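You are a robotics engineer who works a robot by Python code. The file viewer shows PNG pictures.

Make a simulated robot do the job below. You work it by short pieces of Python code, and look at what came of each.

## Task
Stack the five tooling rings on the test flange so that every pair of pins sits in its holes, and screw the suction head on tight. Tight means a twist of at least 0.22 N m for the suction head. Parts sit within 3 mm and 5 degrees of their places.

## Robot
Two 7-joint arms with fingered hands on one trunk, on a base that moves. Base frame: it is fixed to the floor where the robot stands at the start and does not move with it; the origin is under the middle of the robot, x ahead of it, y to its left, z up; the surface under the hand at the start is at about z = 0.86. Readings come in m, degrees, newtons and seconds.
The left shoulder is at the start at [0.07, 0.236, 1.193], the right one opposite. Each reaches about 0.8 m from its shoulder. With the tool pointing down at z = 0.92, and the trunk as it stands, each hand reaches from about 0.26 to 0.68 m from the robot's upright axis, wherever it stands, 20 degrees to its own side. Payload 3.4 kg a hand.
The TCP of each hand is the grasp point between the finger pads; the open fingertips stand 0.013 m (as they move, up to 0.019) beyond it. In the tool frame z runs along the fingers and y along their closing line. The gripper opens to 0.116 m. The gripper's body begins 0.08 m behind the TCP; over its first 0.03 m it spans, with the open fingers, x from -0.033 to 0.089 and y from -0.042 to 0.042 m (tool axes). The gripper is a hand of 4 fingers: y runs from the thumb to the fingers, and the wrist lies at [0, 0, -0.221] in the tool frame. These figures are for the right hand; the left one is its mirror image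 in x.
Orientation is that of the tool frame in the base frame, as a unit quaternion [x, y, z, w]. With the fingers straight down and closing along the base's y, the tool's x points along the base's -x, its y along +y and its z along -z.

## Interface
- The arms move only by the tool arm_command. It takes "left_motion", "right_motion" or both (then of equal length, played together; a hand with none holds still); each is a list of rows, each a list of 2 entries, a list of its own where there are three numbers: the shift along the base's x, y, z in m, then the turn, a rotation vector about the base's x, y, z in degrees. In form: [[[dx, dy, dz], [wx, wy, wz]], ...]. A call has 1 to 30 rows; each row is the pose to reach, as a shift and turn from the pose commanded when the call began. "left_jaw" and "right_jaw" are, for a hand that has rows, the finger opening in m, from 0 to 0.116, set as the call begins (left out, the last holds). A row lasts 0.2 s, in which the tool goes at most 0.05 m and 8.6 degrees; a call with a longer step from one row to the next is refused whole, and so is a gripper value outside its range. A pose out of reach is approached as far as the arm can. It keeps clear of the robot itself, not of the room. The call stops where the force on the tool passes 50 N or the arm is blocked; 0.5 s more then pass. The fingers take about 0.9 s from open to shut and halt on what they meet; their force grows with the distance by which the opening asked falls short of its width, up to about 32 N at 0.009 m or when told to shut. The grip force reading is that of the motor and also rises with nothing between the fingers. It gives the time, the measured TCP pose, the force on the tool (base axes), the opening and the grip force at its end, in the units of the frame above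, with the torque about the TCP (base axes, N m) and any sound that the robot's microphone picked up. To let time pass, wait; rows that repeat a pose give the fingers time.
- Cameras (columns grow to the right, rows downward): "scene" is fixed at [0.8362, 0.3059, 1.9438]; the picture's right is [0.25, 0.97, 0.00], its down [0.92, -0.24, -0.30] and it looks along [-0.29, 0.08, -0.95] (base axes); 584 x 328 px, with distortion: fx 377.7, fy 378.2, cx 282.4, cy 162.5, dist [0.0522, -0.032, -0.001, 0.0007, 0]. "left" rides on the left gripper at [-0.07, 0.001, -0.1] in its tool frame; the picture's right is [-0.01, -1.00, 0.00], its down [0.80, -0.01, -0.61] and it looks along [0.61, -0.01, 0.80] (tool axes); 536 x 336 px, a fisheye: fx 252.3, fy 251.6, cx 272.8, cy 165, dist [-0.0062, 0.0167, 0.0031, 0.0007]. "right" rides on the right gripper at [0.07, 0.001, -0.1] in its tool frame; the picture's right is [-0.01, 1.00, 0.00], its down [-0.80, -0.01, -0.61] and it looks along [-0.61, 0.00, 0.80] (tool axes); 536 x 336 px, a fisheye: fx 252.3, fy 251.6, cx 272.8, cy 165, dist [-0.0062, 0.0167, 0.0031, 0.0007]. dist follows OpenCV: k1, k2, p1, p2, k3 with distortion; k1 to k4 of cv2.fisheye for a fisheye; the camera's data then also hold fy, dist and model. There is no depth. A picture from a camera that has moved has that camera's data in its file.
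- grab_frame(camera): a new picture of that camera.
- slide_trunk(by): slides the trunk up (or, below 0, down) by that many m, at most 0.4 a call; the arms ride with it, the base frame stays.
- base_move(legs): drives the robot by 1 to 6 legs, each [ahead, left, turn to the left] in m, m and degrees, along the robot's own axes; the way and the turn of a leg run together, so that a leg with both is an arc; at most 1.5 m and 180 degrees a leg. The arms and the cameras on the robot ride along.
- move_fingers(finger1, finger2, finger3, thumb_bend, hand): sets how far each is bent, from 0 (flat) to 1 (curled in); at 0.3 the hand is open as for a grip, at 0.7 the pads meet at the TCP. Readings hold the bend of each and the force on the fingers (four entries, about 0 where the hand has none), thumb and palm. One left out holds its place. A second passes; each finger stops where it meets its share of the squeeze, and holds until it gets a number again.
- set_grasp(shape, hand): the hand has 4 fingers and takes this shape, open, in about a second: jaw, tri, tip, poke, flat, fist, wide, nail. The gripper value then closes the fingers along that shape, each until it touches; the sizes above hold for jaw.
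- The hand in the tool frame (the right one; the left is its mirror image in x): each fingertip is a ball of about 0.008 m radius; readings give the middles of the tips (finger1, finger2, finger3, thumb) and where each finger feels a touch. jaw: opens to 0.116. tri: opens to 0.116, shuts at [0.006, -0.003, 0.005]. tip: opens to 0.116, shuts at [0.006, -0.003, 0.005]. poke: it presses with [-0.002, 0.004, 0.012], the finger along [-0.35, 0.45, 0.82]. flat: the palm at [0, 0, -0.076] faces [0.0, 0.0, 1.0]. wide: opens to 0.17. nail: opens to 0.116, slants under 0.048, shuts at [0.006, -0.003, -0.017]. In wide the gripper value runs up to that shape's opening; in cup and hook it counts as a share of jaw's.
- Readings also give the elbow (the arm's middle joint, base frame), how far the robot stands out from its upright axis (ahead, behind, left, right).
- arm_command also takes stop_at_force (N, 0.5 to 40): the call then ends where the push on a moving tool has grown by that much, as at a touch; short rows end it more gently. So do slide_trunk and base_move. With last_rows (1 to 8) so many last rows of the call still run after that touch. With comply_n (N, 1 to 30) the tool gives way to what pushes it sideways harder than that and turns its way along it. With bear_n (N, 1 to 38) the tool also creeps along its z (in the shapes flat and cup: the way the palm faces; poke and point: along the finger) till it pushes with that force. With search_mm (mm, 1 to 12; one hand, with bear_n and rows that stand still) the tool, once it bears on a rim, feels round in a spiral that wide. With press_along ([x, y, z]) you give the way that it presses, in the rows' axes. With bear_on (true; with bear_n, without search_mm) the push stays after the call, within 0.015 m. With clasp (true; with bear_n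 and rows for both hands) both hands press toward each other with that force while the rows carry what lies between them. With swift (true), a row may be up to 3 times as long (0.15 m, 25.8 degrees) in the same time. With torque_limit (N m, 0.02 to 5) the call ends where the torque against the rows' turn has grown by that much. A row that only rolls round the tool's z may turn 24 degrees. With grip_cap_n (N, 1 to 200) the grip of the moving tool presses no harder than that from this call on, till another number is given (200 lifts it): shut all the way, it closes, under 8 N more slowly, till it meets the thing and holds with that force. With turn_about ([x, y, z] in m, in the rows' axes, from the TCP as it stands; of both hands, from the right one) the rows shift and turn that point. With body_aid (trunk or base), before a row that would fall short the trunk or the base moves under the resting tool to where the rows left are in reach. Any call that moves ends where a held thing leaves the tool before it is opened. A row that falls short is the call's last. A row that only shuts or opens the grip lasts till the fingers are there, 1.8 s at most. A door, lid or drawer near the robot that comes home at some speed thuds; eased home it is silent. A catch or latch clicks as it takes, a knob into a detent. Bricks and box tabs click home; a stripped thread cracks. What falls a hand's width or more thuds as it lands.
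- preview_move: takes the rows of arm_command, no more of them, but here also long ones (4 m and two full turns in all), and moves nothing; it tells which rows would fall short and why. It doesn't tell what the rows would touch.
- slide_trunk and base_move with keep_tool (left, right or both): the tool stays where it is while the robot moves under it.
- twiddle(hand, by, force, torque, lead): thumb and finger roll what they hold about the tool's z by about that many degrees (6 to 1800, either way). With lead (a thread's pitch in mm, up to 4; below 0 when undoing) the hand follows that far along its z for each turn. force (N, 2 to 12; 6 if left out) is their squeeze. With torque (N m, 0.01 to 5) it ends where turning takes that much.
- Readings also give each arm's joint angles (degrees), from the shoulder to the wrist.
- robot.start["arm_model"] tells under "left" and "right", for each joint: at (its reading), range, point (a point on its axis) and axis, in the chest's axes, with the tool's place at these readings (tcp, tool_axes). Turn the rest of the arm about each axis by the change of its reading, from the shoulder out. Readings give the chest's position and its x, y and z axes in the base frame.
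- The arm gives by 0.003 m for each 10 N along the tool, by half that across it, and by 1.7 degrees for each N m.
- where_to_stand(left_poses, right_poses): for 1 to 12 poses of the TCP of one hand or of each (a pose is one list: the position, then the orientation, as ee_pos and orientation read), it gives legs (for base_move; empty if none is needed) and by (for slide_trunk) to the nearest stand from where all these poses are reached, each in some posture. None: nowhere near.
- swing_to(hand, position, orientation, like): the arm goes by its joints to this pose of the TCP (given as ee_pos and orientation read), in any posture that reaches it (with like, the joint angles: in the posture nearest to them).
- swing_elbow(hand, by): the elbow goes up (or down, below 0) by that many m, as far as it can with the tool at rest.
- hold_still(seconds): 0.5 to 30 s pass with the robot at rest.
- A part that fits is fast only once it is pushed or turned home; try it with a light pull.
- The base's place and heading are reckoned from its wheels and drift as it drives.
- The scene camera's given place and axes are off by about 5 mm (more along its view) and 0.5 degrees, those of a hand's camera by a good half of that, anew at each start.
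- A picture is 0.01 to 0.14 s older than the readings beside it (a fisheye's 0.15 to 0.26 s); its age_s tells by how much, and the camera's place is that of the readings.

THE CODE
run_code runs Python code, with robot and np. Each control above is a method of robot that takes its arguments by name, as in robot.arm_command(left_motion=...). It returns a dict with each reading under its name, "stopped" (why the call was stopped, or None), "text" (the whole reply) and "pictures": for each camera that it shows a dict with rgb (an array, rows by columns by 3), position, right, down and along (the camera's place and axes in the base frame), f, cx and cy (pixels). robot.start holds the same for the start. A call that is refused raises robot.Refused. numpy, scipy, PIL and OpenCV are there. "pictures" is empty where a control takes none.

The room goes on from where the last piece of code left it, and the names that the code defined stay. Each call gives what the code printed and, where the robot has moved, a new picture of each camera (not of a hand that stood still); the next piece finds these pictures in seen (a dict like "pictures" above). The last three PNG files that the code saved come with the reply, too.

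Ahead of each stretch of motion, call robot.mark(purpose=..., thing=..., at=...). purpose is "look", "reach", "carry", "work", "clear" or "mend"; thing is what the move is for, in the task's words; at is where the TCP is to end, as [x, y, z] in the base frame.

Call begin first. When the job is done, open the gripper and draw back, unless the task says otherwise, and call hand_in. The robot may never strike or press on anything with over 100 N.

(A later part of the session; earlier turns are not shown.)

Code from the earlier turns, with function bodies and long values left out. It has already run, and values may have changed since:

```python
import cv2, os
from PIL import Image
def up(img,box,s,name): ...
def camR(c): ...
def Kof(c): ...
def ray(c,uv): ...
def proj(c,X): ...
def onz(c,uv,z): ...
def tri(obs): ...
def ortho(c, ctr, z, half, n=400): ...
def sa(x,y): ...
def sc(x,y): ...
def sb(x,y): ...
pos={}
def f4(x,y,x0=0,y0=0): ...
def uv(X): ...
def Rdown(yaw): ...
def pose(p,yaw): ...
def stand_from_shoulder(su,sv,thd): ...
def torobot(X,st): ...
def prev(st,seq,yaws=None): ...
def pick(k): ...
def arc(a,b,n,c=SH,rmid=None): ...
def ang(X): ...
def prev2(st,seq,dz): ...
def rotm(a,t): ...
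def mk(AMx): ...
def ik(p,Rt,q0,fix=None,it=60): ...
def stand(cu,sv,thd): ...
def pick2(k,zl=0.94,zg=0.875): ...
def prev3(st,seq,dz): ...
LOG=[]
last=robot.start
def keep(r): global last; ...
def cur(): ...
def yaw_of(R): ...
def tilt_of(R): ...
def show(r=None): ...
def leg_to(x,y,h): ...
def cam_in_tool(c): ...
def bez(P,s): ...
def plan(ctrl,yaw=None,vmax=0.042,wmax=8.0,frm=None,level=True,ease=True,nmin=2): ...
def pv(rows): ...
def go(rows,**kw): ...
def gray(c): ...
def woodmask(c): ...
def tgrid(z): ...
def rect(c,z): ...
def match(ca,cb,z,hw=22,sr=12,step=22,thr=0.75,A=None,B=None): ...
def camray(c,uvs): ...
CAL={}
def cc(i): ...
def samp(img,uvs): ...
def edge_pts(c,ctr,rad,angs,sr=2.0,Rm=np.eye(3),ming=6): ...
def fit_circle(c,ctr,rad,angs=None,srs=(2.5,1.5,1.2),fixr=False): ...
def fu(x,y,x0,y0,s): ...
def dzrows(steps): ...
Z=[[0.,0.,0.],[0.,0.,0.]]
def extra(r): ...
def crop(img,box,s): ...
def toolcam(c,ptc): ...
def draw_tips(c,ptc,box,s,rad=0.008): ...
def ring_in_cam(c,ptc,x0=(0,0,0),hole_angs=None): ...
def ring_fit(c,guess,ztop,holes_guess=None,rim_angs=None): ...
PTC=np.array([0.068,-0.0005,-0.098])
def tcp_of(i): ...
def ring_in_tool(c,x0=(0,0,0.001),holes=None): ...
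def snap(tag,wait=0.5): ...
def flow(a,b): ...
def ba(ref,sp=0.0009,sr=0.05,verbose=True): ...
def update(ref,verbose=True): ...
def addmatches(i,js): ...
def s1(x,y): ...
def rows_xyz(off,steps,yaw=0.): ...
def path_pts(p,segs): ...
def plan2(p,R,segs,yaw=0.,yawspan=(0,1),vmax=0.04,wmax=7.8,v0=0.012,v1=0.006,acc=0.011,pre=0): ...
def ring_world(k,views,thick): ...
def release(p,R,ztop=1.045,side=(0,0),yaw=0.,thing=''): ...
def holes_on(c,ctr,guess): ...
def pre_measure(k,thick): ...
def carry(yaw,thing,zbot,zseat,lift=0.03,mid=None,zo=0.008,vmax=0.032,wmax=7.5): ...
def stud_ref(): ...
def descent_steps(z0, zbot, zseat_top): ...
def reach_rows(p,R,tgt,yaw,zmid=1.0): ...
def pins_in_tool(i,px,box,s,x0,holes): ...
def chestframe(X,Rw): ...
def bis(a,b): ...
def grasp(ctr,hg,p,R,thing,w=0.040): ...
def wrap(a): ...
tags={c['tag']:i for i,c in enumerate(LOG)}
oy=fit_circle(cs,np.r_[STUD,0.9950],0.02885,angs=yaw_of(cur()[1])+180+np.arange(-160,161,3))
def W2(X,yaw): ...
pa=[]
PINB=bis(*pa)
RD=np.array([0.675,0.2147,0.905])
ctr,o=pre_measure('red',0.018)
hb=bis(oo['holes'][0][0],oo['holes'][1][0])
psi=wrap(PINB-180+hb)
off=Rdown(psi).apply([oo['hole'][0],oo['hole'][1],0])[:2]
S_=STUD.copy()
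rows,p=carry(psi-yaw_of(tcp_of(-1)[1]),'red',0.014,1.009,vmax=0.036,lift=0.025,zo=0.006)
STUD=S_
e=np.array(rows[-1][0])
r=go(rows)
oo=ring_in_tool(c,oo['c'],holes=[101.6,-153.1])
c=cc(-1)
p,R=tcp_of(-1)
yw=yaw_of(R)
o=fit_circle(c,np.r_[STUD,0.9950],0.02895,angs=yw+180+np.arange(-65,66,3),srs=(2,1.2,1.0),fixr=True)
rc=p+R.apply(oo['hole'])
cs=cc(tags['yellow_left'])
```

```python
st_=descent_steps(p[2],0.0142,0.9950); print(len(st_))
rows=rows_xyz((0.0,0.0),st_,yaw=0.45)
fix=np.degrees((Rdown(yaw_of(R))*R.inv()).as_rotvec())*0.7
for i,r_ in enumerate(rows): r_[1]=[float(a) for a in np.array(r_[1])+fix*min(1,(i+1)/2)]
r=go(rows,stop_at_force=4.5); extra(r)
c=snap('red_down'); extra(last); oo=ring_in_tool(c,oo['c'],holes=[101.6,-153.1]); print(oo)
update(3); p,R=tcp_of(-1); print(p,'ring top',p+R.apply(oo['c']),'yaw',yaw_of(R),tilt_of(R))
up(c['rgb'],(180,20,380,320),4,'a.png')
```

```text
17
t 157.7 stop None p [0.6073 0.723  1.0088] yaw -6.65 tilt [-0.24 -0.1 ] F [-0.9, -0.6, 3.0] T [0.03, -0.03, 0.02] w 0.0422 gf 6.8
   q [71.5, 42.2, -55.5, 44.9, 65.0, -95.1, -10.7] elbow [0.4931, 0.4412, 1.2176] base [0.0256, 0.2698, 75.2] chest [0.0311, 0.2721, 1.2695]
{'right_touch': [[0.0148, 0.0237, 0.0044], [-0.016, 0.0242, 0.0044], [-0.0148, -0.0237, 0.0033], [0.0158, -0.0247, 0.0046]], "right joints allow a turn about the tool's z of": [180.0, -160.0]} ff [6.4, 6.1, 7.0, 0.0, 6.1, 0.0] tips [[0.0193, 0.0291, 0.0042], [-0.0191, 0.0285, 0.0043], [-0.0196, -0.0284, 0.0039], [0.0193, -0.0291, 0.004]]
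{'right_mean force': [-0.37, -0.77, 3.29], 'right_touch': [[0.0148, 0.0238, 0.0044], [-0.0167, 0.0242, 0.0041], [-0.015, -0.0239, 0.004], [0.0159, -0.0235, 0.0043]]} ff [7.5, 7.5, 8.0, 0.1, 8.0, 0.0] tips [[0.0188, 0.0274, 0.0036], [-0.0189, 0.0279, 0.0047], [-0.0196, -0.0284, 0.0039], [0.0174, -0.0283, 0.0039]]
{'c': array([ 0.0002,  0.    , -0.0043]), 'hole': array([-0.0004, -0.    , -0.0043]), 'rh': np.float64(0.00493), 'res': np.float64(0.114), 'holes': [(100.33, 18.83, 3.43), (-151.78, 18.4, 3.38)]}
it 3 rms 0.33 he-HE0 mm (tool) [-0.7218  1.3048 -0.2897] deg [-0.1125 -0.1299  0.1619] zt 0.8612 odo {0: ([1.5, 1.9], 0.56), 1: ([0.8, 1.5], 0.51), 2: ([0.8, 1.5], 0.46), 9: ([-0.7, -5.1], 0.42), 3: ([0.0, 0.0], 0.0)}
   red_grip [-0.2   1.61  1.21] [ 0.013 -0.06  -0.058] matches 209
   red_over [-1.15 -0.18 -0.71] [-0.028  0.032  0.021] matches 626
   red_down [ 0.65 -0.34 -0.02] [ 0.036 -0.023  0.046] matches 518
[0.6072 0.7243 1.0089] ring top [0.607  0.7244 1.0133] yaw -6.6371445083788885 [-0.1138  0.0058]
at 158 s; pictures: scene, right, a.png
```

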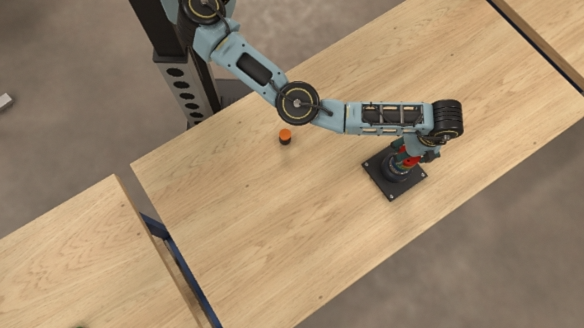

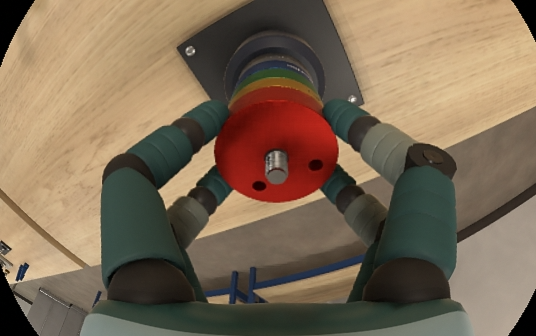

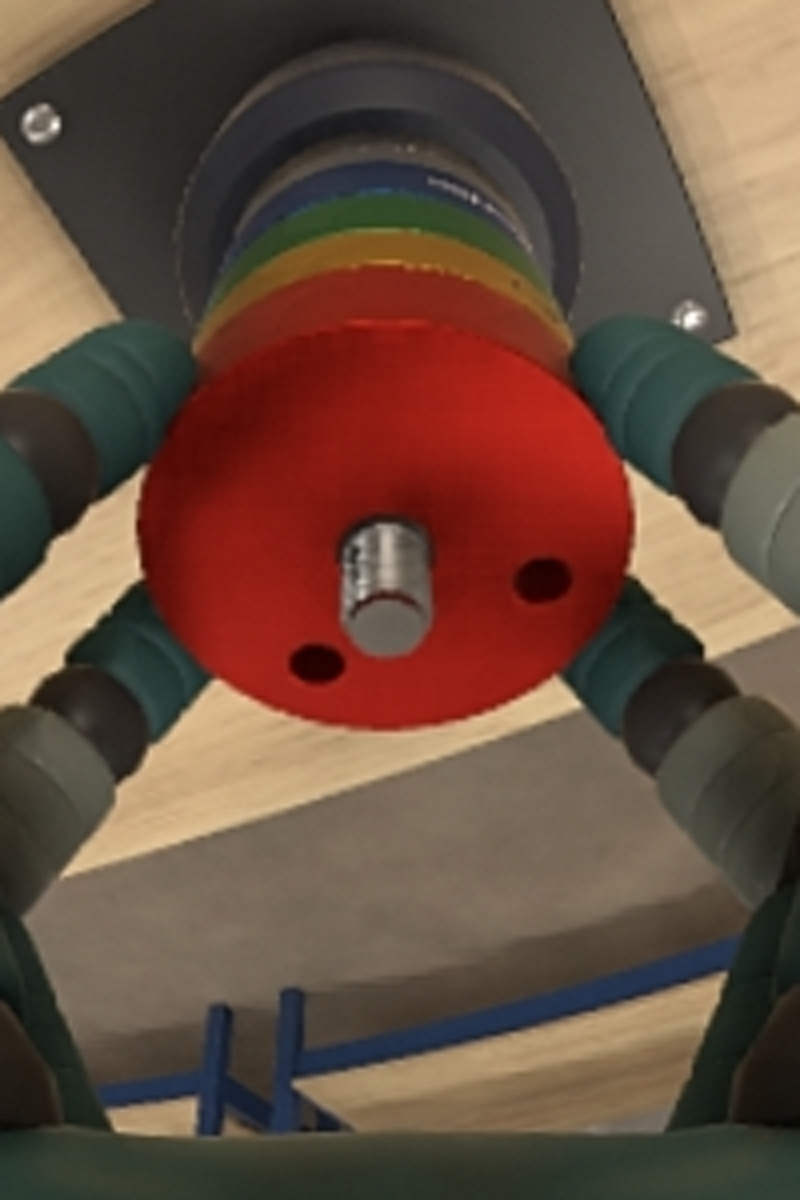

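```python
tags={c['tag']:i for i,c in enumerate(LOG)}
H0=np.array([0.433,0.431,0.885])
def sideview(c,ctr,half=0.036,n=480):
    d=(ctr-c['position']); d[2]=0; d/=np.linalg.norm(d); e=np.array([d[1],-d[0],0])
    g=np.linspace(-half,half,n); A,B=np.meshgrid(g,g)
    X=ctr+A[...,None]*e-B[...,None]*np.array([0,0,1.])
    uvp=proj(c,X.reshape(-1,3)).reshape(n,n,2).astype(np.float32)
    return cv2.remap(c['rgb'],uvp[...,0],uvp[...,1],cv2.INTER_CUBIC)
vs=['blue_pre','yellow_pre','white_pre','yellow_down2','blue_down2','white2_low_c']
ims=[sideview(cc(tags[k]),H0,0.045) for k in vs]
Image.fromarray(np.vstack([np.hstack(ims[:3]),np.hstack(ims[3:])])).save('a.png')
for k in ['leg1','blue_pre','yellow_down2','blue_down2','yellow_left','blue_left']:
    c=cc(tags[k]); print(k,fit_circle(c,[0.4332,0.4308,0.908],0.018,srs=(3,2,1.2))[:3])
up(LOG[tags['blue_pre']]['rgb'],(0,30,100,135),9,'b.png')
```

```text
leg1 (array([0.4328, 0.4311, 0.908 ]), np.float64(0.01797192277386312), np.float64(0.0001935610537689772))
blue_pre (array([0.4344, 0.4312, 0.908 ]), np.float64(0.018206486712200615), np.float64(5.933253451381737e-05))
yellow_down2 (array([0.4308, 0.4282, 0.908 ]), np.float64(0.018012308445061374), np.float64(0.00020879747872397034))
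blue_down2 (array([0.4315, 0.4277, 0.908 ]), np.float64(0.018026180329578353), np.float64(0.0001783440811482257))
yellow_left (array([0.4313, 0.429 , 0.908 ]), np.float64(0.017738286239591627), np.float64(0.0002654550168405146))
blue_left (array([0.4319, 0.4289, 0.908 ]), np.float64(0.017817249407337633), np.float64(0.00023843054941346392))
at 158 s; pictures: a.png, b.png
```

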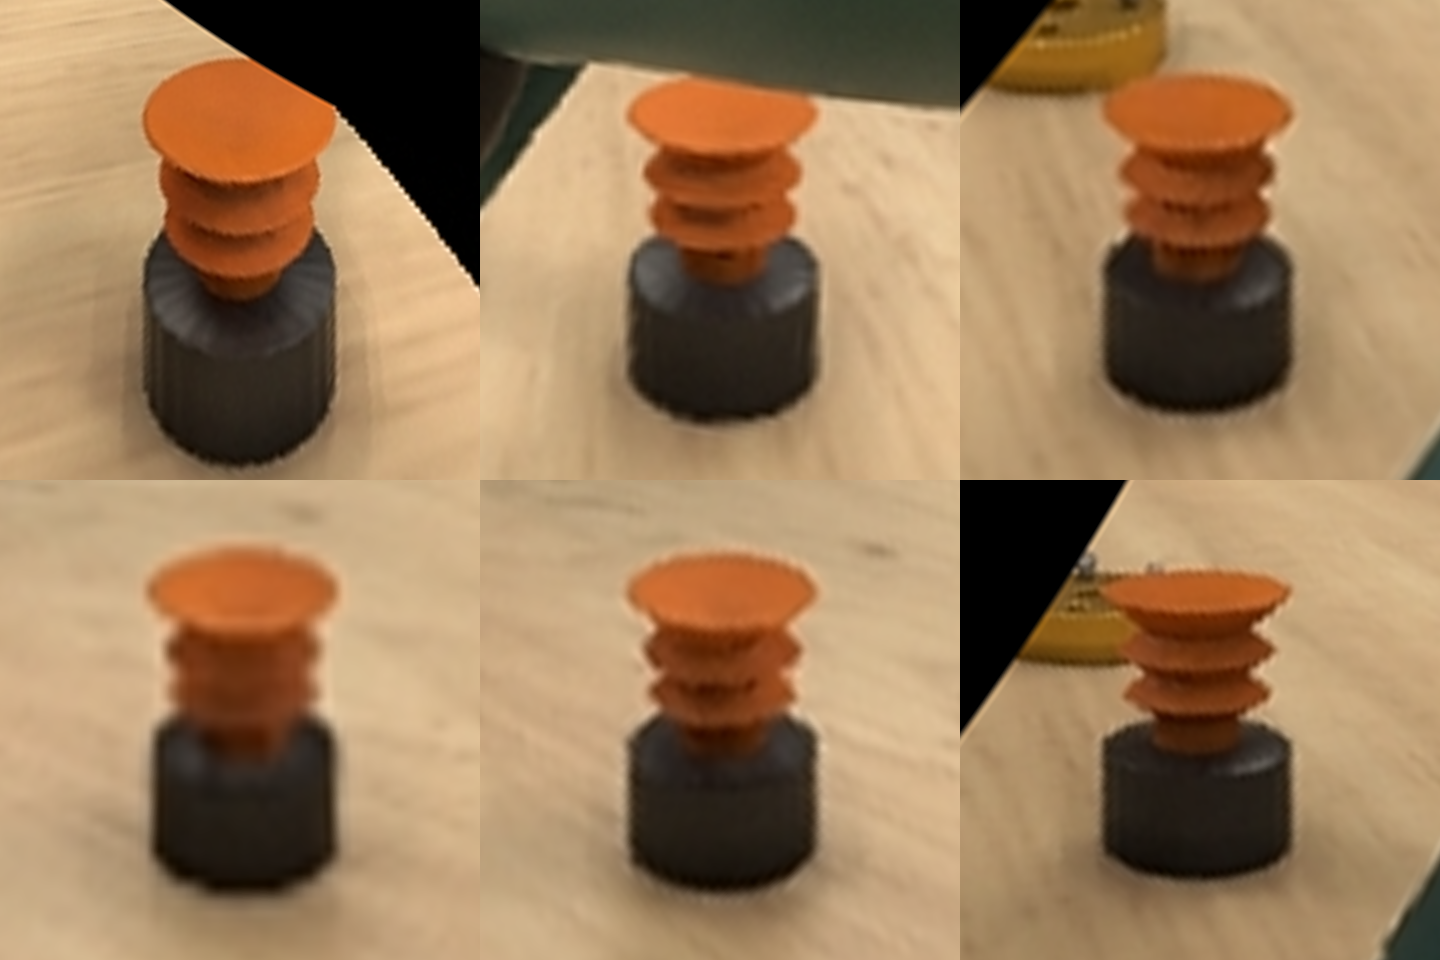

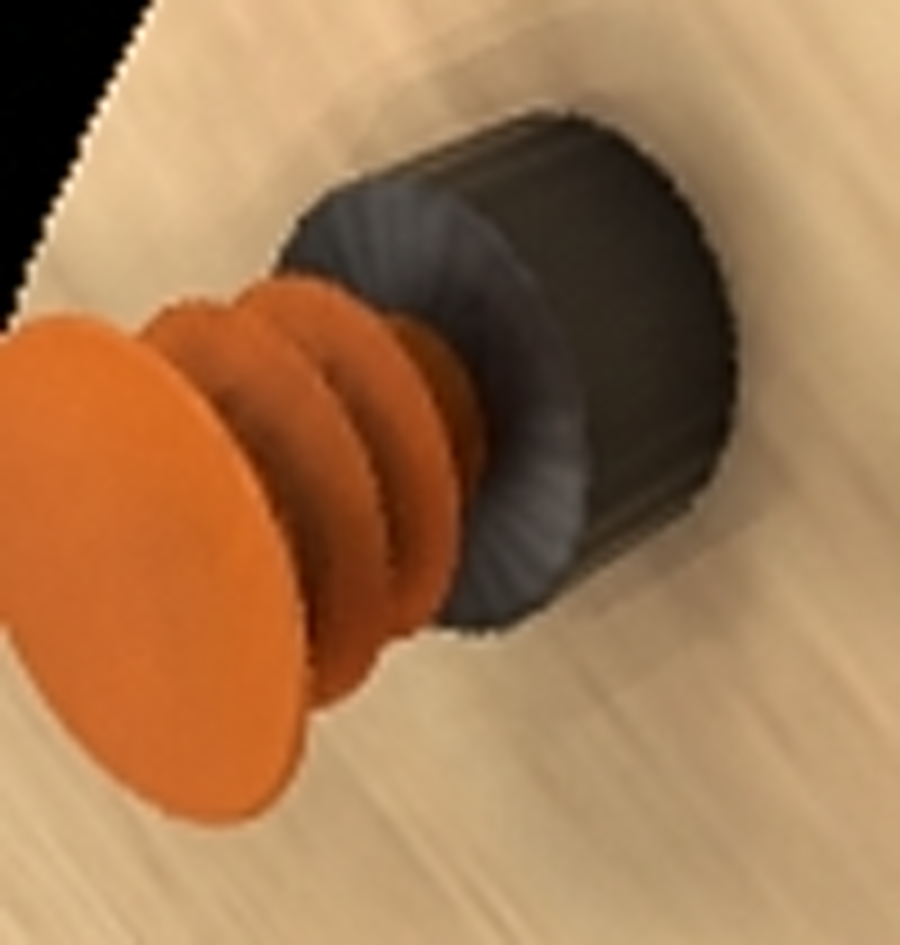

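```python
r=release(p,R,side=(-0.010,-0.014),thing='red tooling ring',ztop=1.058,yaw=5)
c=snap('red_left'); update(3); tags={c['tag']:i for i,c in enumerate(LOG)}
cs=cc(-1); orr=fit_circle(cs,np.r_[STUD,1.0132],0.02885,angs=np.arange(0,360,3)); print('red top',orr[:3],holes_on(cs,orr[0],[71.5,-34]))
print('tip',fit_circle(cs,np.r_[STUD+[0.0003,0.0003],1.0262],0.004,srs=(2,1.2))[:3])
up(c['rgb'],(200,40,360,200),7,'a.png')
p,R=tcp_of(-1); HD=np.array([0.4330,0.4311,0.932]); y0=yaw_of(R)
segs=[[np.r_[(p+0.3*(HD-p))[:2],p[2]],np.r_[(HD+0.15*(p-HD))[:2],0.975],HD+[0,0,0.025],HD]]
rows=plan2(p,R,segs,yaw=75-y0,yawspan=(0.02,0.92),vmax=0.042); print(len(rows))
def W2(X,yaw): return [[float(a) for a in np.array(X)-p],[0,0,float(yaw-y0)]]
trip=rows+[W2([HD[0],HD[1],0.90],75),W2([HD[0],HD[1],0.872],75),W2([HD[0],HD[1],0.90],75),W2([0.46,0.48,0.97],90),W2([0.52,0.58,1.04],115),W2([0.607,0.724,1.05],148),W2([0.607,0.724,1.03],148)]
pv(trip)
```

```text
t 161.1 stop None p [0.5961 0.7097 1.056 ] yaw -1.49 tilt [0. 0.] F [-0.1, 0.4, 0.7] T [0.01, 0.01, 0.01] w 0.0647 gf 0.0
   q [72.4, 47.5, -53.4, 56.6, 66.8, -102.2, -10.5] elbow [0.5067, 0.4216, 1.2252] base [0.0256, 0.2698, 75.2] chest [0.0316, 0.2716, 1.2705]
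it 4 rms 0.33 he-HE0 mm (tool) [-0.7274  1.3216 -0.2959] deg [-0.1109 -0.1298  0.1653] zt 0.8612 odo {0: ([1.6, 1.9], 0.56), 1: ([0.8, 1.5], 0.51), 2: ([0.8, 1.4], 0.46), 9: ([-0.7, -5.2], 0.42), 3: ([0.0, 0.0], 0.0)}
   red_over [-1.18 -0.25 -0.73] [-0.029  0.024  0.025] matches 815
   red_down [ 0.62 -0.4  -0.05] [ 0.035 -0.033  0.05 ] matches 676
   red_left [-0.    0.64  0.36] [ 0.055  0.03  -0.062] matches 728
red top (array([0.6074, 0.7246, 1.0132]), np.float64(0.028808856255691927), np.float64(0.0001097937500381136)) [(71.24, 19.0), (-34.02, 18.91)]
tip (array([0.6074, 0.7242, 1.0262]), np.float64(0.003949319029535793), np.float64(9.347772795919055e-05))
14
preview: every row is in reach
at 162 s; pictures: scene, right, a.png
```

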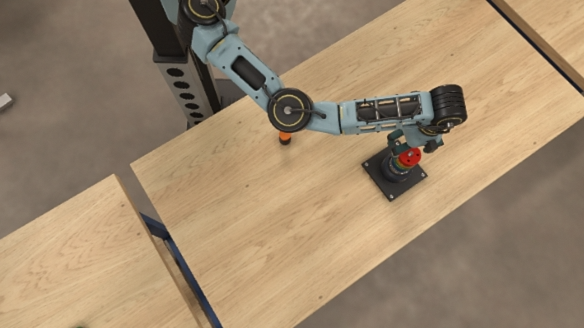

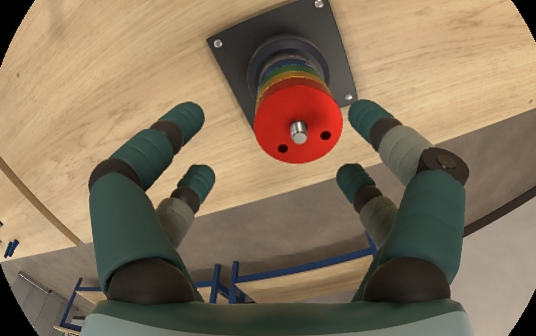

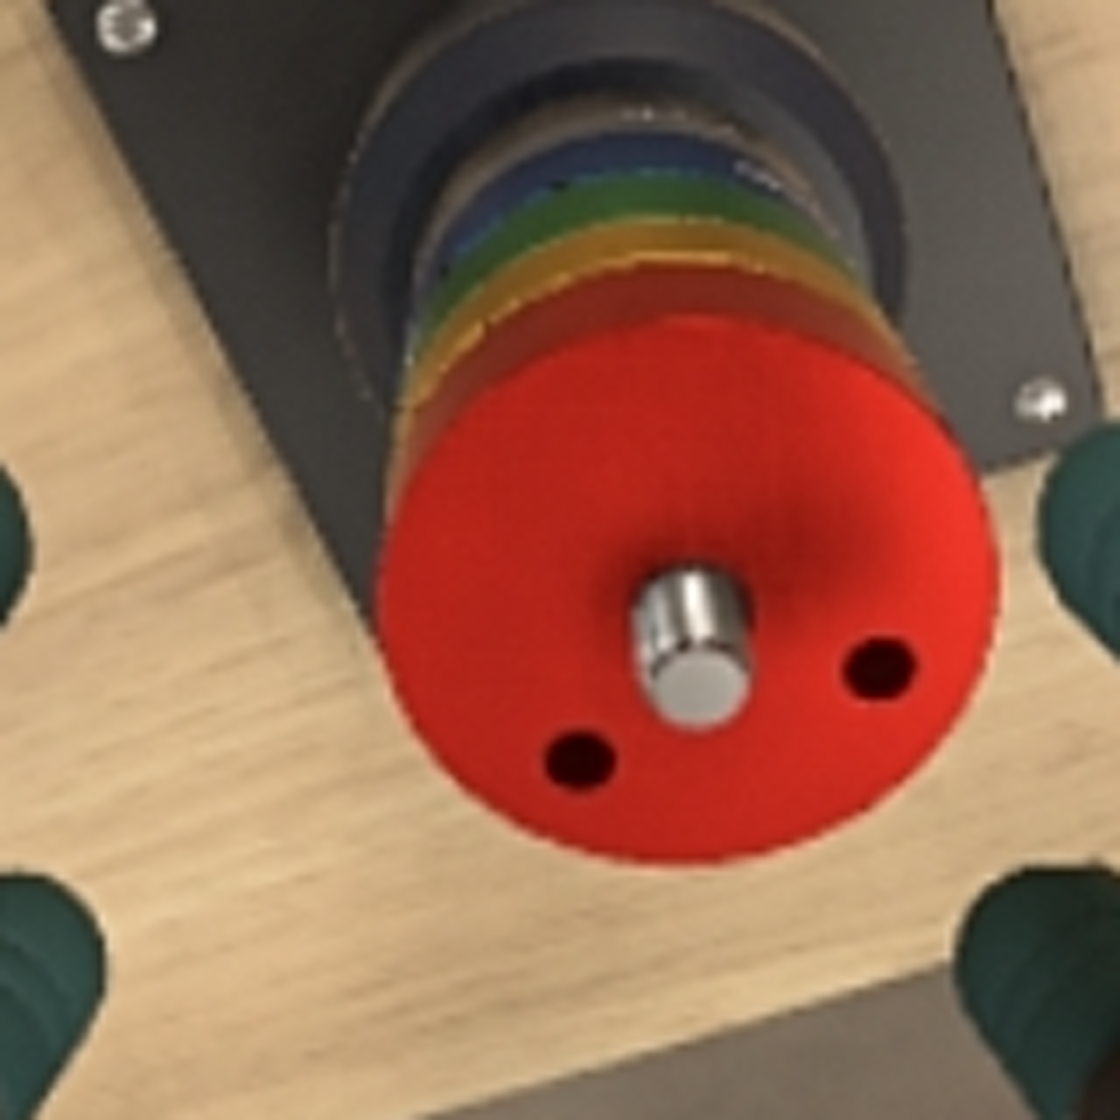

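```python
robot.mark(purpose='reach',thing='suction head',at=[0.433,0.4311,0.876])
r=go(rows,right_jaw=0.044); extra(r); c=snap('head_pre'); up(c['rgb'],(180,50,380,230),6,'b.png')
update(3); c=cc(-1); p,R=tcp_of(-1); yw=yaw_of(R)
cup=fit_circle(c,[0.433,0.4311,0.9087],0.018,srs=(5,3,2,1.2)); print('cup',cup[:3])
foot=fit_circle(c,[0.433,0.4311,CAL['zt']],0.018,angs=yw+180+np.arange(-55,56,4),srs=(3,2,1.2),fixr=True); print('foot',foot[:3])
print(p,tilt_of(R))
```

```text
t 164.9 stop None p [0.4332 0.4302 0.9312] yaw 75.05 tilt [0.18 0.14] F [-0.3, -0.1, 0.1] T [0.0, -0.01, -0.01] w 0.0433 gf 0.0
   q [37.6, 104.4, -72.5, 141.0, 69.4, -60.0, -45.8] elbow [0.5386, 0.1868, 1.3122] base [0.0256, 0.2698, 75.2] chest [0.0321, 0.2712, 1.2751]
{"right joints allow a turn about the tool's z of": [220.0, -130.0]} ff [0.0, 0.0, 0.1, 0.1, 0.0, 0.0] tips [[0.0189, 0.0289, 0.0047], [-0.0191, 0.0318, 0.0051], [-0.0197, -0.0295, 0.0054], [0.0179, -0.0297, 0.0052]]
it 4 rms 0.33 he-HE0 mm (tool) [-0.7316  1.3006 -0.3257] deg [-0.1128 -0.1332  0.1674] zt 0.8612 odo {0: ([1.4, 1.8], 0.57), 1: ([0.7, 1.5], 0.51), 2: ([0.8, 1.4], 0.47), 9: ([-0.8, -5.2], 0.43), 3: ([0.0, 0.0], 0.0)}
   red_down [ 0.59 -0.36 -0.03] [ 0.034 -0.028  0.051] matches 676
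   red_left [-0.01  0.7   0.38] [ 0.054  0.04  -0.062] matches 770
   head_pre [ 0.84  0.09 -0.98] [ 0.088 -0.036 -0.032] matches 505
cup (array([0.4325, 0.4312, 0.9087]), np.float64(0.017964345666118355), np.float64(8.898137746246593e-05))
foot (array([0.4325, 0.4314, 0.8612]), 0.018, np.float64(7.819326000582487e-05))
[0.4329 0.4304 0.9315] [0.0263 0.1718]
at 165 s; pictures: scene, right, b.png
```

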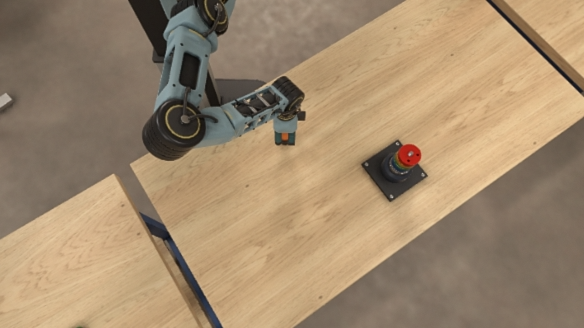

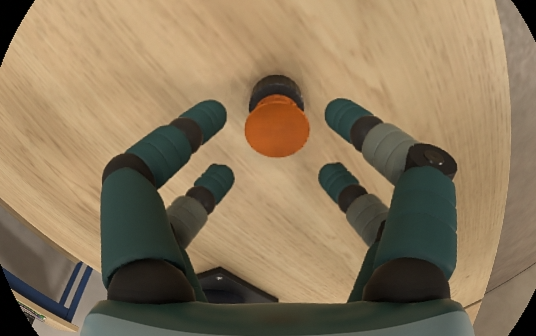

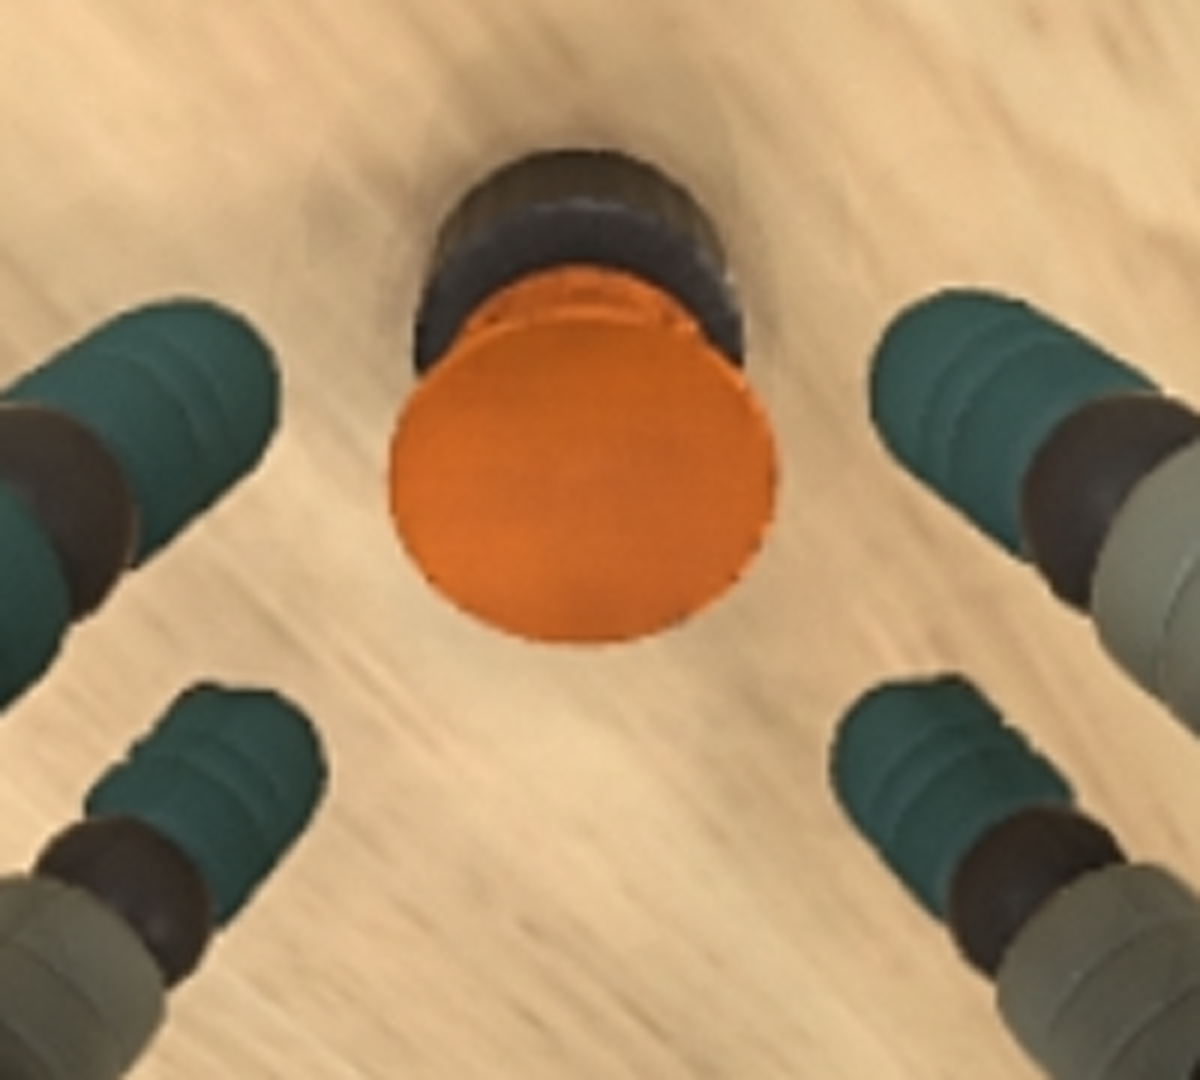

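```python
tgt=np.array([0.4325,0.4313,CAL['zt']+0.0158])
rows=plan2(p,R,[[np.r_[tgt[:2],p[2]-0.012],tgt]],vmax=0.018,v0=0.008,v1=0.003,acc=0.006)
assert pv(rows)
r=go(rows); assert r['stopped'] is None and abs(r['right_ee_pos'][2]-tgt[2])<0.004
r=go([Z,Z],right_jaw=0.011,grip_cap_n=12); extra(r)
c=snap('head_grip'); show(); extra(last)
def head_in_tool(c,x0=(0,0,-0.0317)):
    t=toolcam(c,PTC); ctr=np.array(x0,float)
    for it in range(4):
        o=fit_circle(t,ctr,0.018,angs=np.arange(0,360,4),srs=(5,3,2,1.2) if it==0 else (2,1.2)); ctr=t['position']+(o[0]-t['position'])*0.01797/o[1]
    f=fit_circle(t,ctr+[0,0,0.0475],0.018,angs=np.arange(-22,23,2),srs=(2,1.2),fixr=True)
    return ctr,round(o[2]*1e3,3),f[0]
print(head_in_tool(c))
up(c['rgb'],(180,70,380,260),6,'a.png')
```

```text
preview: every row is in reach
t 166.9 stop None p [0.4314 0.4312 0.8781] yaw 75.21 tilt [ 0.07 -0.09] F [-0.4, 0.0, -0.2] T [-0.05, -0.01, 0.0] w 0.0433 gf 0.1
   q [32.7, 96.1, -76.4, 134.0, 60.1, -56.2, -41.9] elbow [0.5435, 0.2104, 1.2798] base [0.0256, 0.2698, 75.2] chest [0.032, 0.2713, 1.2751]
t 168.4 stop None p [0.4317 0.431  0.8777] yaw 75.21 tilt [ 0.07 -0.09] F [0.6, 0.8, -0.4] T [0.0, -0.03, -0.01] w 0.0162 gf 11.0
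   q [32.7, 96.1, -76.5, 134.0, 60.0, -56.1, -41.9] elbow [0.5435, 0.2104, 1.2798] base [0.0256, 0.2698, 75.2] chest [0.032, 0.2712, 1.2751]
{'right_mean force': [-0.14, 0.09, 0.08], 'right_touch': [[0.0137, 0.0102, 0.0014], [-0.0138, 0.0118, 0.004], [-0.0142, -0.0109, 0.002], [0.0141, -0.0102, 0.003]], "right joints allow a turn about the tool's z of": [210.0, -130.0]} ff [8.3, 9.2, 8.3, 0.0, 7.8, 0.1] tips [[0.0185, 0.0136, 0.0031], [-0.0187, 0.0155, 0.0039], [-0.0182, -0.0139, 0.003], [0.0194, -0.0117, 0.0026]]
t 168.9 stop None p [0.4317 0.431  0.8777] yaw 75.21 tilt [ 0.07 -0.09] F [-1.1, 0.0, 0.8] T [-0.01, 0.0, 0.0] w 0.0162 gf 10.9
   q [32.7, 96.1, -76.5, 134.0, 60.0, -56.1, -41.9] elbow [0.5435, 0.2104, 1.2798] base [0.0256, 0.2698, 75.2] chest [0.032, 0.2712, 1.2751]
{'right_mean force': [-0.24, -0.04, 0.09], 'right_touch': [[0.014, 0.0098, 0.0018], [-0.0138, 0.0119, 0.004], [-0.0139, -0.0116, 0.0021], [0.0138, -0.0096, 0.0031]]} ff [8.4, 9.1, 8.4, 0.0, 7.9, 0.1] tips [[0.0185, 0.0136, 0.0031], [-0.0187, 0.0155, 0.0039], [-0.0182, -0.0139, 0.003], [0.0194, -0.0117, 0.0026]]
(array([ 0.007 ,  0.0005, -0.0398]), np.float64(0.139), array([0.0071, 0.0007, 0.0077]))
at 169 s; pictures: scene, right, a.png
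```

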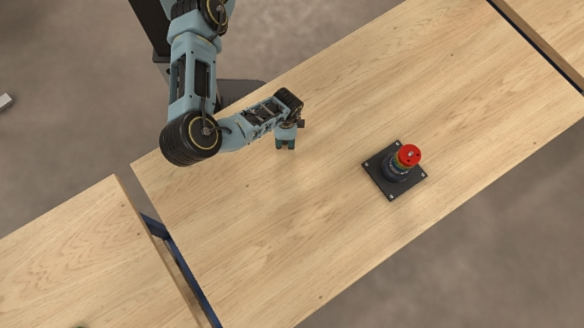

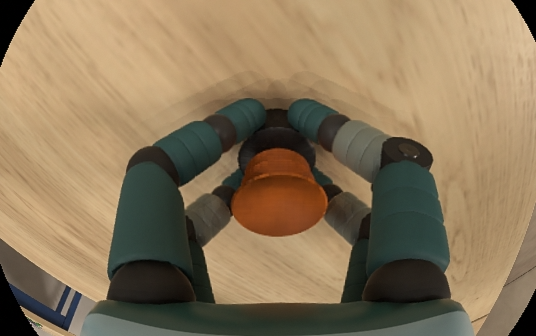

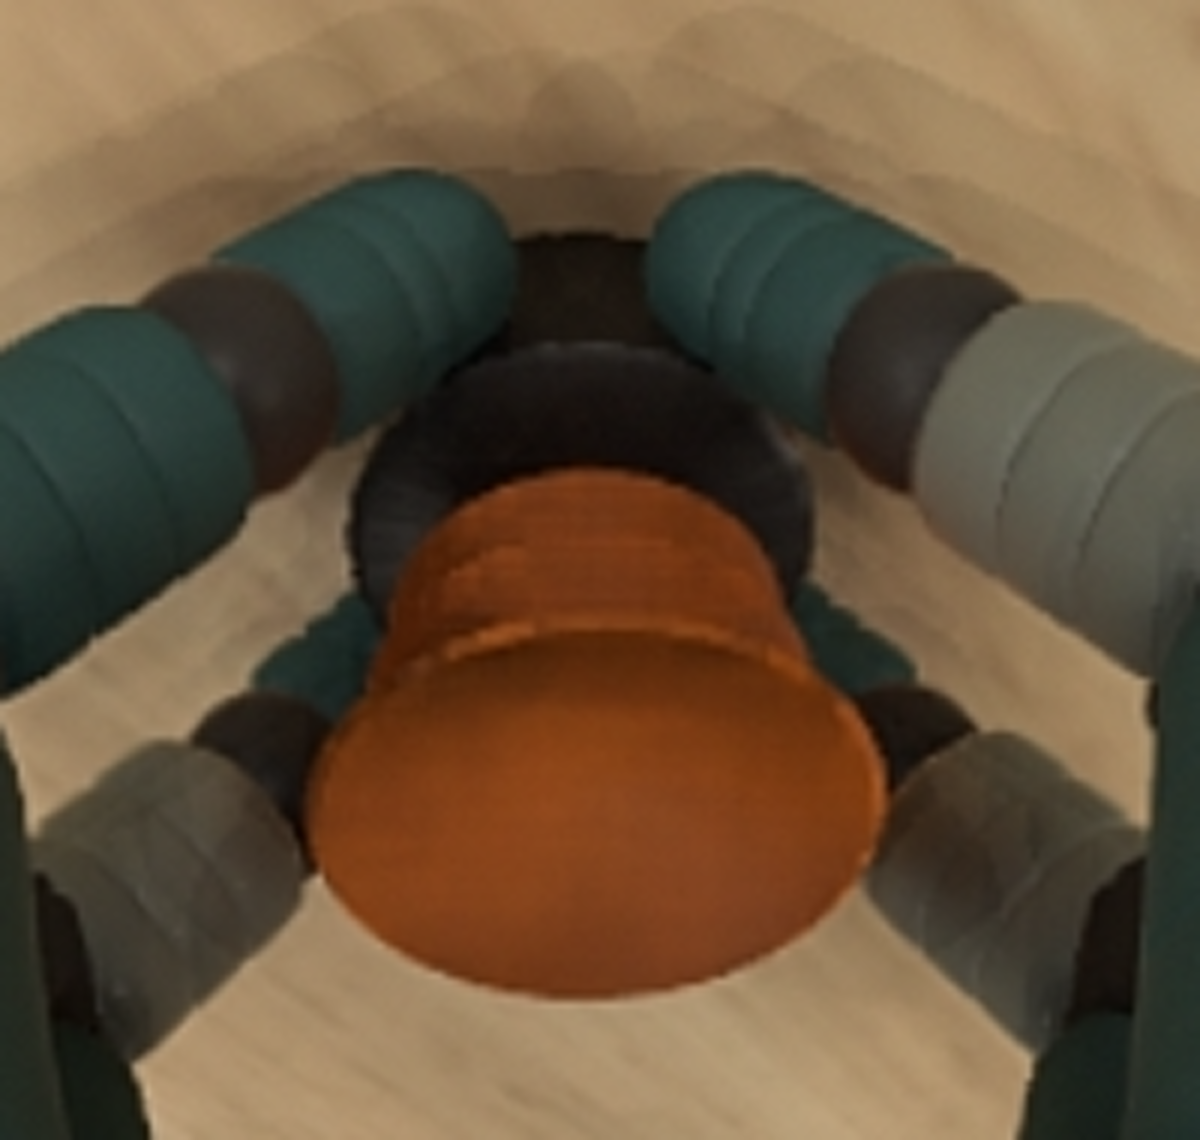

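```python
def head_in_tool(c,x0=(-0.0005,0.0004,-0.0317)):
    t=toolcam(c,PTC); ctr=np.array(x0,float)
    for it in range(4):
        o=fit_circle(t,ctr,0.018,angs=np.arange(50,311,3),srs=(2.5,1.5) if it==0 else (1.5,1.2)); ctr=t['position']+(o[0]-t['position'])*0.01797/o[1]
    f=fit_circle(t,ctr+[0,0,0.0475],0.018,angs=np.arange(-16,17,2),srs=(2,1.2),fixr=True)
    b=fit_circle(t,ctr+[0,0,0.0285],0.018,angs=np.r_[np.arange(-25,26,3),np.arange(60,100,3),np.arange(260,300,3)],srs=(2,1.2),fixr=True)
    return ctr,round(o[2]*1e3,3),f[0],b[0]
h1=head_in_tool(c); print(h1)
robot.mark(purpose='carry',thing='suction head',at=[0.6074,0.7242,1.042])
r=go(dzrows([0.005,0.008])); extra(r); c=snap('head_lift',0.8); extra(last); h2=head_in_tool(c); print(h2)
up(c['rgb'],(180,70,380,260),6,'a.png')
```

```text
(array([-0.0004,  0.0006, -0.0344]), np.float64(0.106), array([-0.0006, -0.0002,  0.0131]), array([-0.0004,  0.0003, -0.0059]))
t 169.8 stop None p [0.4319 0.4299 0.8889] yaw 75.05 tilt [ 0.07 -0.09] F [0.2, 0.0, -0.2] T [-0.03, -0.01, -0.02] w 0.0162 gf 10.3
   q [33.5, 98.1, -75.3, 135.9, 62.1, -57.1, -42.6] elbow [0.5403, 0.2064, 1.2888] base [0.0256, 0.2698, 75.2] chest [0.0319, 0.2712, 1.2751]
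{'right_touch': [[0.0141, 0.0102, 0.0022], [-0.0139, 0.0119, 0.0033], [-0.014, -0.0108, 0.0023], [0.0133, -0.0092, 0.003]], "right joints allow a turn about the tool's z of": [210.0, -130.0]} ff [8.5, 9.3, 8.4, 0.0, 7.9, 0.0] tips [[0.0185, 0.0136, 0.0031], [-0.0187, 0.0155, 0.0039], [-0.0182, -0.0139, 0.003], [0.0194, -0.0117, 0.0026]]
{'right_mean force': [0.08, -0.12, 0.03], 'right_touch': [[0.014, 0.0097, 0.0021], [-0.0138, 0.0122, 0.0038], [-0.0134, -0.0111, 0.0024], [0.0142, -0.01, 0.0022]]} ff [8.5, 9.3, 8.4, 0.0, 7.9, 0.0] tips [[0.0185, 0.0136, 0.0031], [-0.0187, 0.0155, 0.0039], [-0.0182, -0.0139, 0.003], [0.0194, -0.0117, 0.0026]]
(array([-0.0003,  0.0006, -0.0345]), np.float64(0.112), array([-0.0005, -0.0003,  0.013 ]), array([-0.0003,  0.0003, -0.006 ]))
at 171 s; pictures: scene, right, a.png
```

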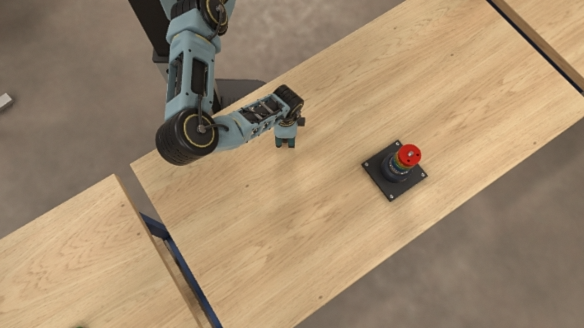

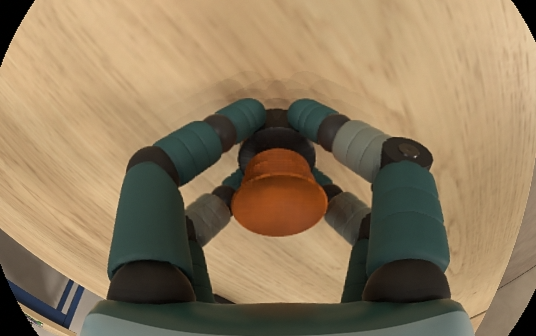

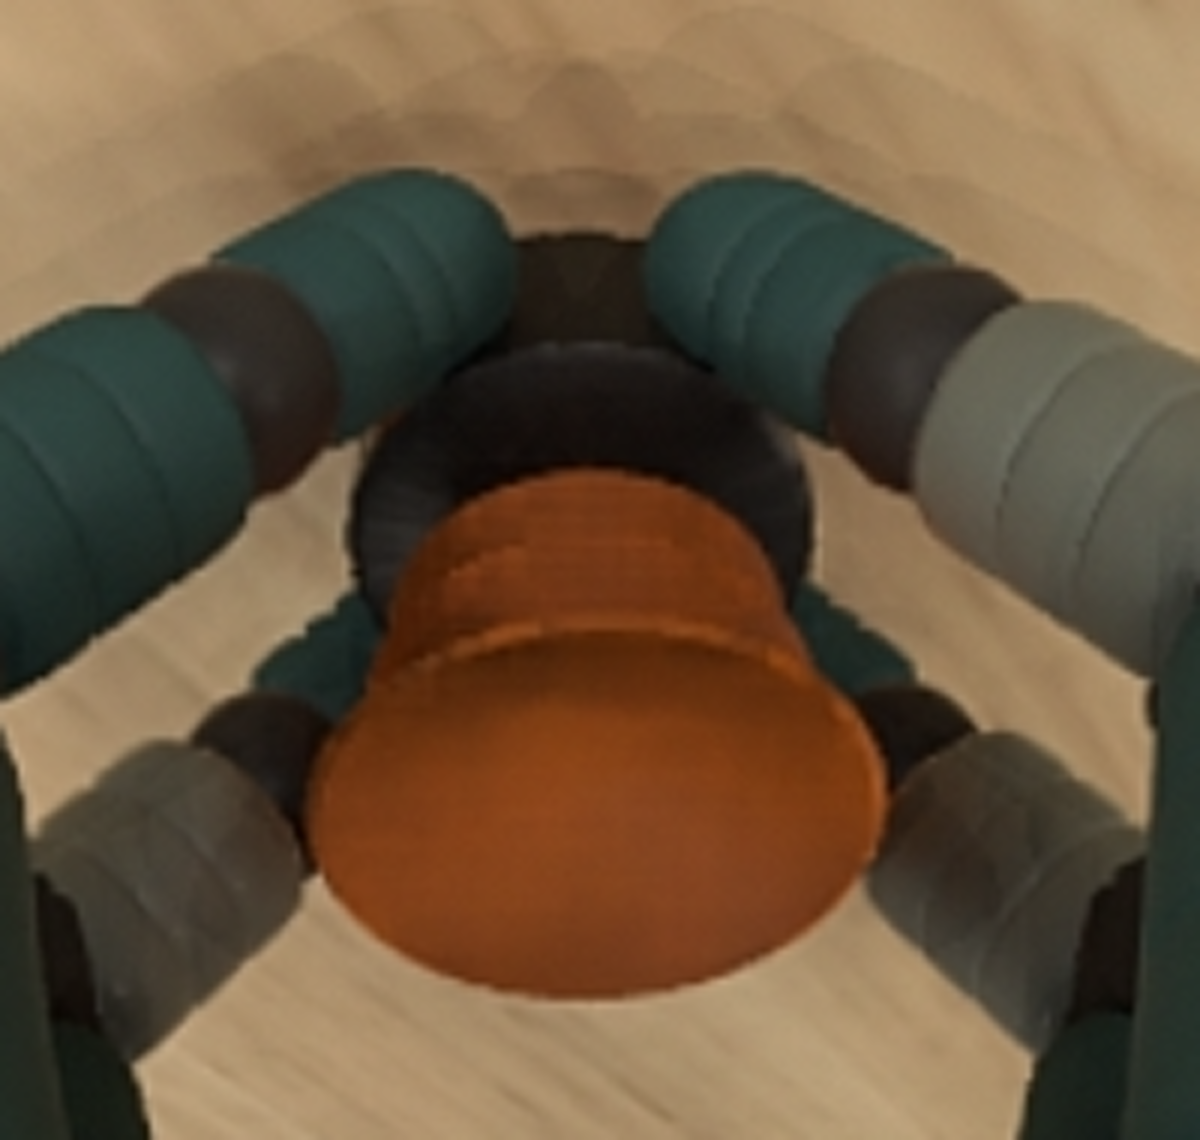

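```python
update(3,False)
STUD=np.array([0.6074,0.7242]); HO=np.array([-0.0004,0.0002,0.013]); psi=146
off=Rdown(psi).apply([HO[0],HO[1],0])[:2]
S_=STUD.copy(); STUD=S_-off
p_,R_=tcp_of(-1)
rows,p=carry(psi-yaw_of(R_),'head',0.013,1.04,vmax=0.03,lift=0.012,zo=0.006,mid=np.r_[p_[:2]+[0.02,0.034],0.955]); STUD=S_
print(np.round([np.r_[np.array(r_[0])+p,r_[1][2]] for r_ in rows],3))
if pv(rows):
    r=go(rows); extra(r); c=snap('head_over'); h3=head_in_tool(c); print(h3)
    up(c['rgb'],(180,20,380,260),5,'a.png')
    update(3); c=cc(-1); p,R=tcp_of(-1); yw=yaw_of(R)
    o=fit_circle(c,np.r_[STUD,1.0132],0.02885,angs=yw+180+np.arange(-38,39,2),srs=(2,1.2,1.0),fixr=True); print('red rim now',o[:3])
    print('head foot',p+R.apply(HO),'tcp',p,'tilt',tilt_of(R),'yaw',yw)
    cs=cc(tags['red_left']); print('tip',fit_circle(cs,np.r_[STUD,1.0262],0.004,srs=(2,1.2))[:3],'red',fit_circle(cs,np.r_[STUD,1.0132],0.02885,angs=np.arange(0,360,3))[:3])
```

```text
16 rows
[[ 0.432  0.432  0.902 -0.   ]
 [ 0.438  0.442  0.918  0.856]
 [ 0.447  0.458  0.938  4.654]
 [ 0.458  0.476  0.959  9.612]
 [ 0.47   0.495  0.979 15.28 ]
 [ 0.482  0.515  0.997 21.485]
 [ 0.494  0.536  1.014 28.054]
 [ 0.508  0.558  1.03  34.813]
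 [ 0.521  0.581  1.042 41.588]
 [ 0.536  0.605  1.052 48.208]
 [ 0.551  0.63   1.057 54.498]
 [ 0.566  0.655  1.058 60.285]
 [ 0.582  0.681  1.057 65.395]
 [ 0.595  0.702  1.054 69.103]
 [ 0.603  0.717  1.05  70.959]
 [ 0.608  0.724  1.045 70.959]]
preview: every row is in reach
t 174.4 stop None p [0.6086 0.7241 1.0443] yaw 146.03 tilt [0.14 0.08] F [0.3, 0.5, 0.7] T [-0.01, 0.02, 0.01] w 0.0161 gf 12.7
   q [74.3, 42.9, -55.6, 46.1, 65.2, -98.1, -162.9] elbow [0.4924, 0.4392, 1.2359] base [0.0256, 0.2698, 75.2] chest [0.0315, 0.2722, 1.2771]
{'right_touch': [[0.0141, 0.0095, 0.0016], [-0.0144, 0.0105, 0.0026], [-0.0145, -0.0112, 0.002], [0.0143, -0.0086, 0.002]], "right joints allow a turn about the tool's z of": [340.0, -10.0]} ff [13.4, 13.7, 13.3, 0.0, 12.9, 0.0] tips [[0.0187, 0.0121, 0.004], [-0.0191, 0.0142, 0.0032], [-0.019, -0.0127, 0.0028], [0.019, -0.0106, 0.0029]]
(array([-0.0012,  0.0009, -0.0345]), np.float64(0.093), array([-0.001 , -0.0005,  0.013 ]), array([-0.0008, -0.0001, -0.006 ]))
it 3 rms 0.34 he-HE0 mm (tool) [-0.6806  1.3272 -0.3813] deg [-0.1134 -0.1332  0.1656] zt 0.8613 odo {0: ([1.5, 1.9], 0.56), 1: ([0.8, 1.6], 0.51), 2: ([0.8, 1.5], 0.46), 9: ([-0.7, -5.1], 0.43), 3: ([0.0, 0.0], 0.0)}
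   head_grip [-0.06 -0.57 -0.79] [-0.048 -0.001 -0.033] matches 375
   head_lift [-0.31 -0.4   0.2 ] [-0.047  0.023  0.038] matches 429
   head_over [ 0.29 -0.3  -0.45] [0.068 0.07  0.066] matches 427
red rim now (array([0.6073, 0.7242, 1.0132]), 0.02885, np.float64(3.224677414456756e-05))
head foot [0.6079 0.7241 1.0313] tcp [0.6083 0.7241 1.0443] tilt [0.1026 0.0693] yaw 145.9509324753754
tip (array([0.6075, 0.7243, 1.0262]), np.float64(0.003953296531132925), np.float64(9.644585908096491e-05)) red (array([0.6074, 0.7247, 1.0132]), np.float64(0.028832835091580536), np.float64(0.00010978327784316733))
at 175 s; pictures: scene, right, a.png
```

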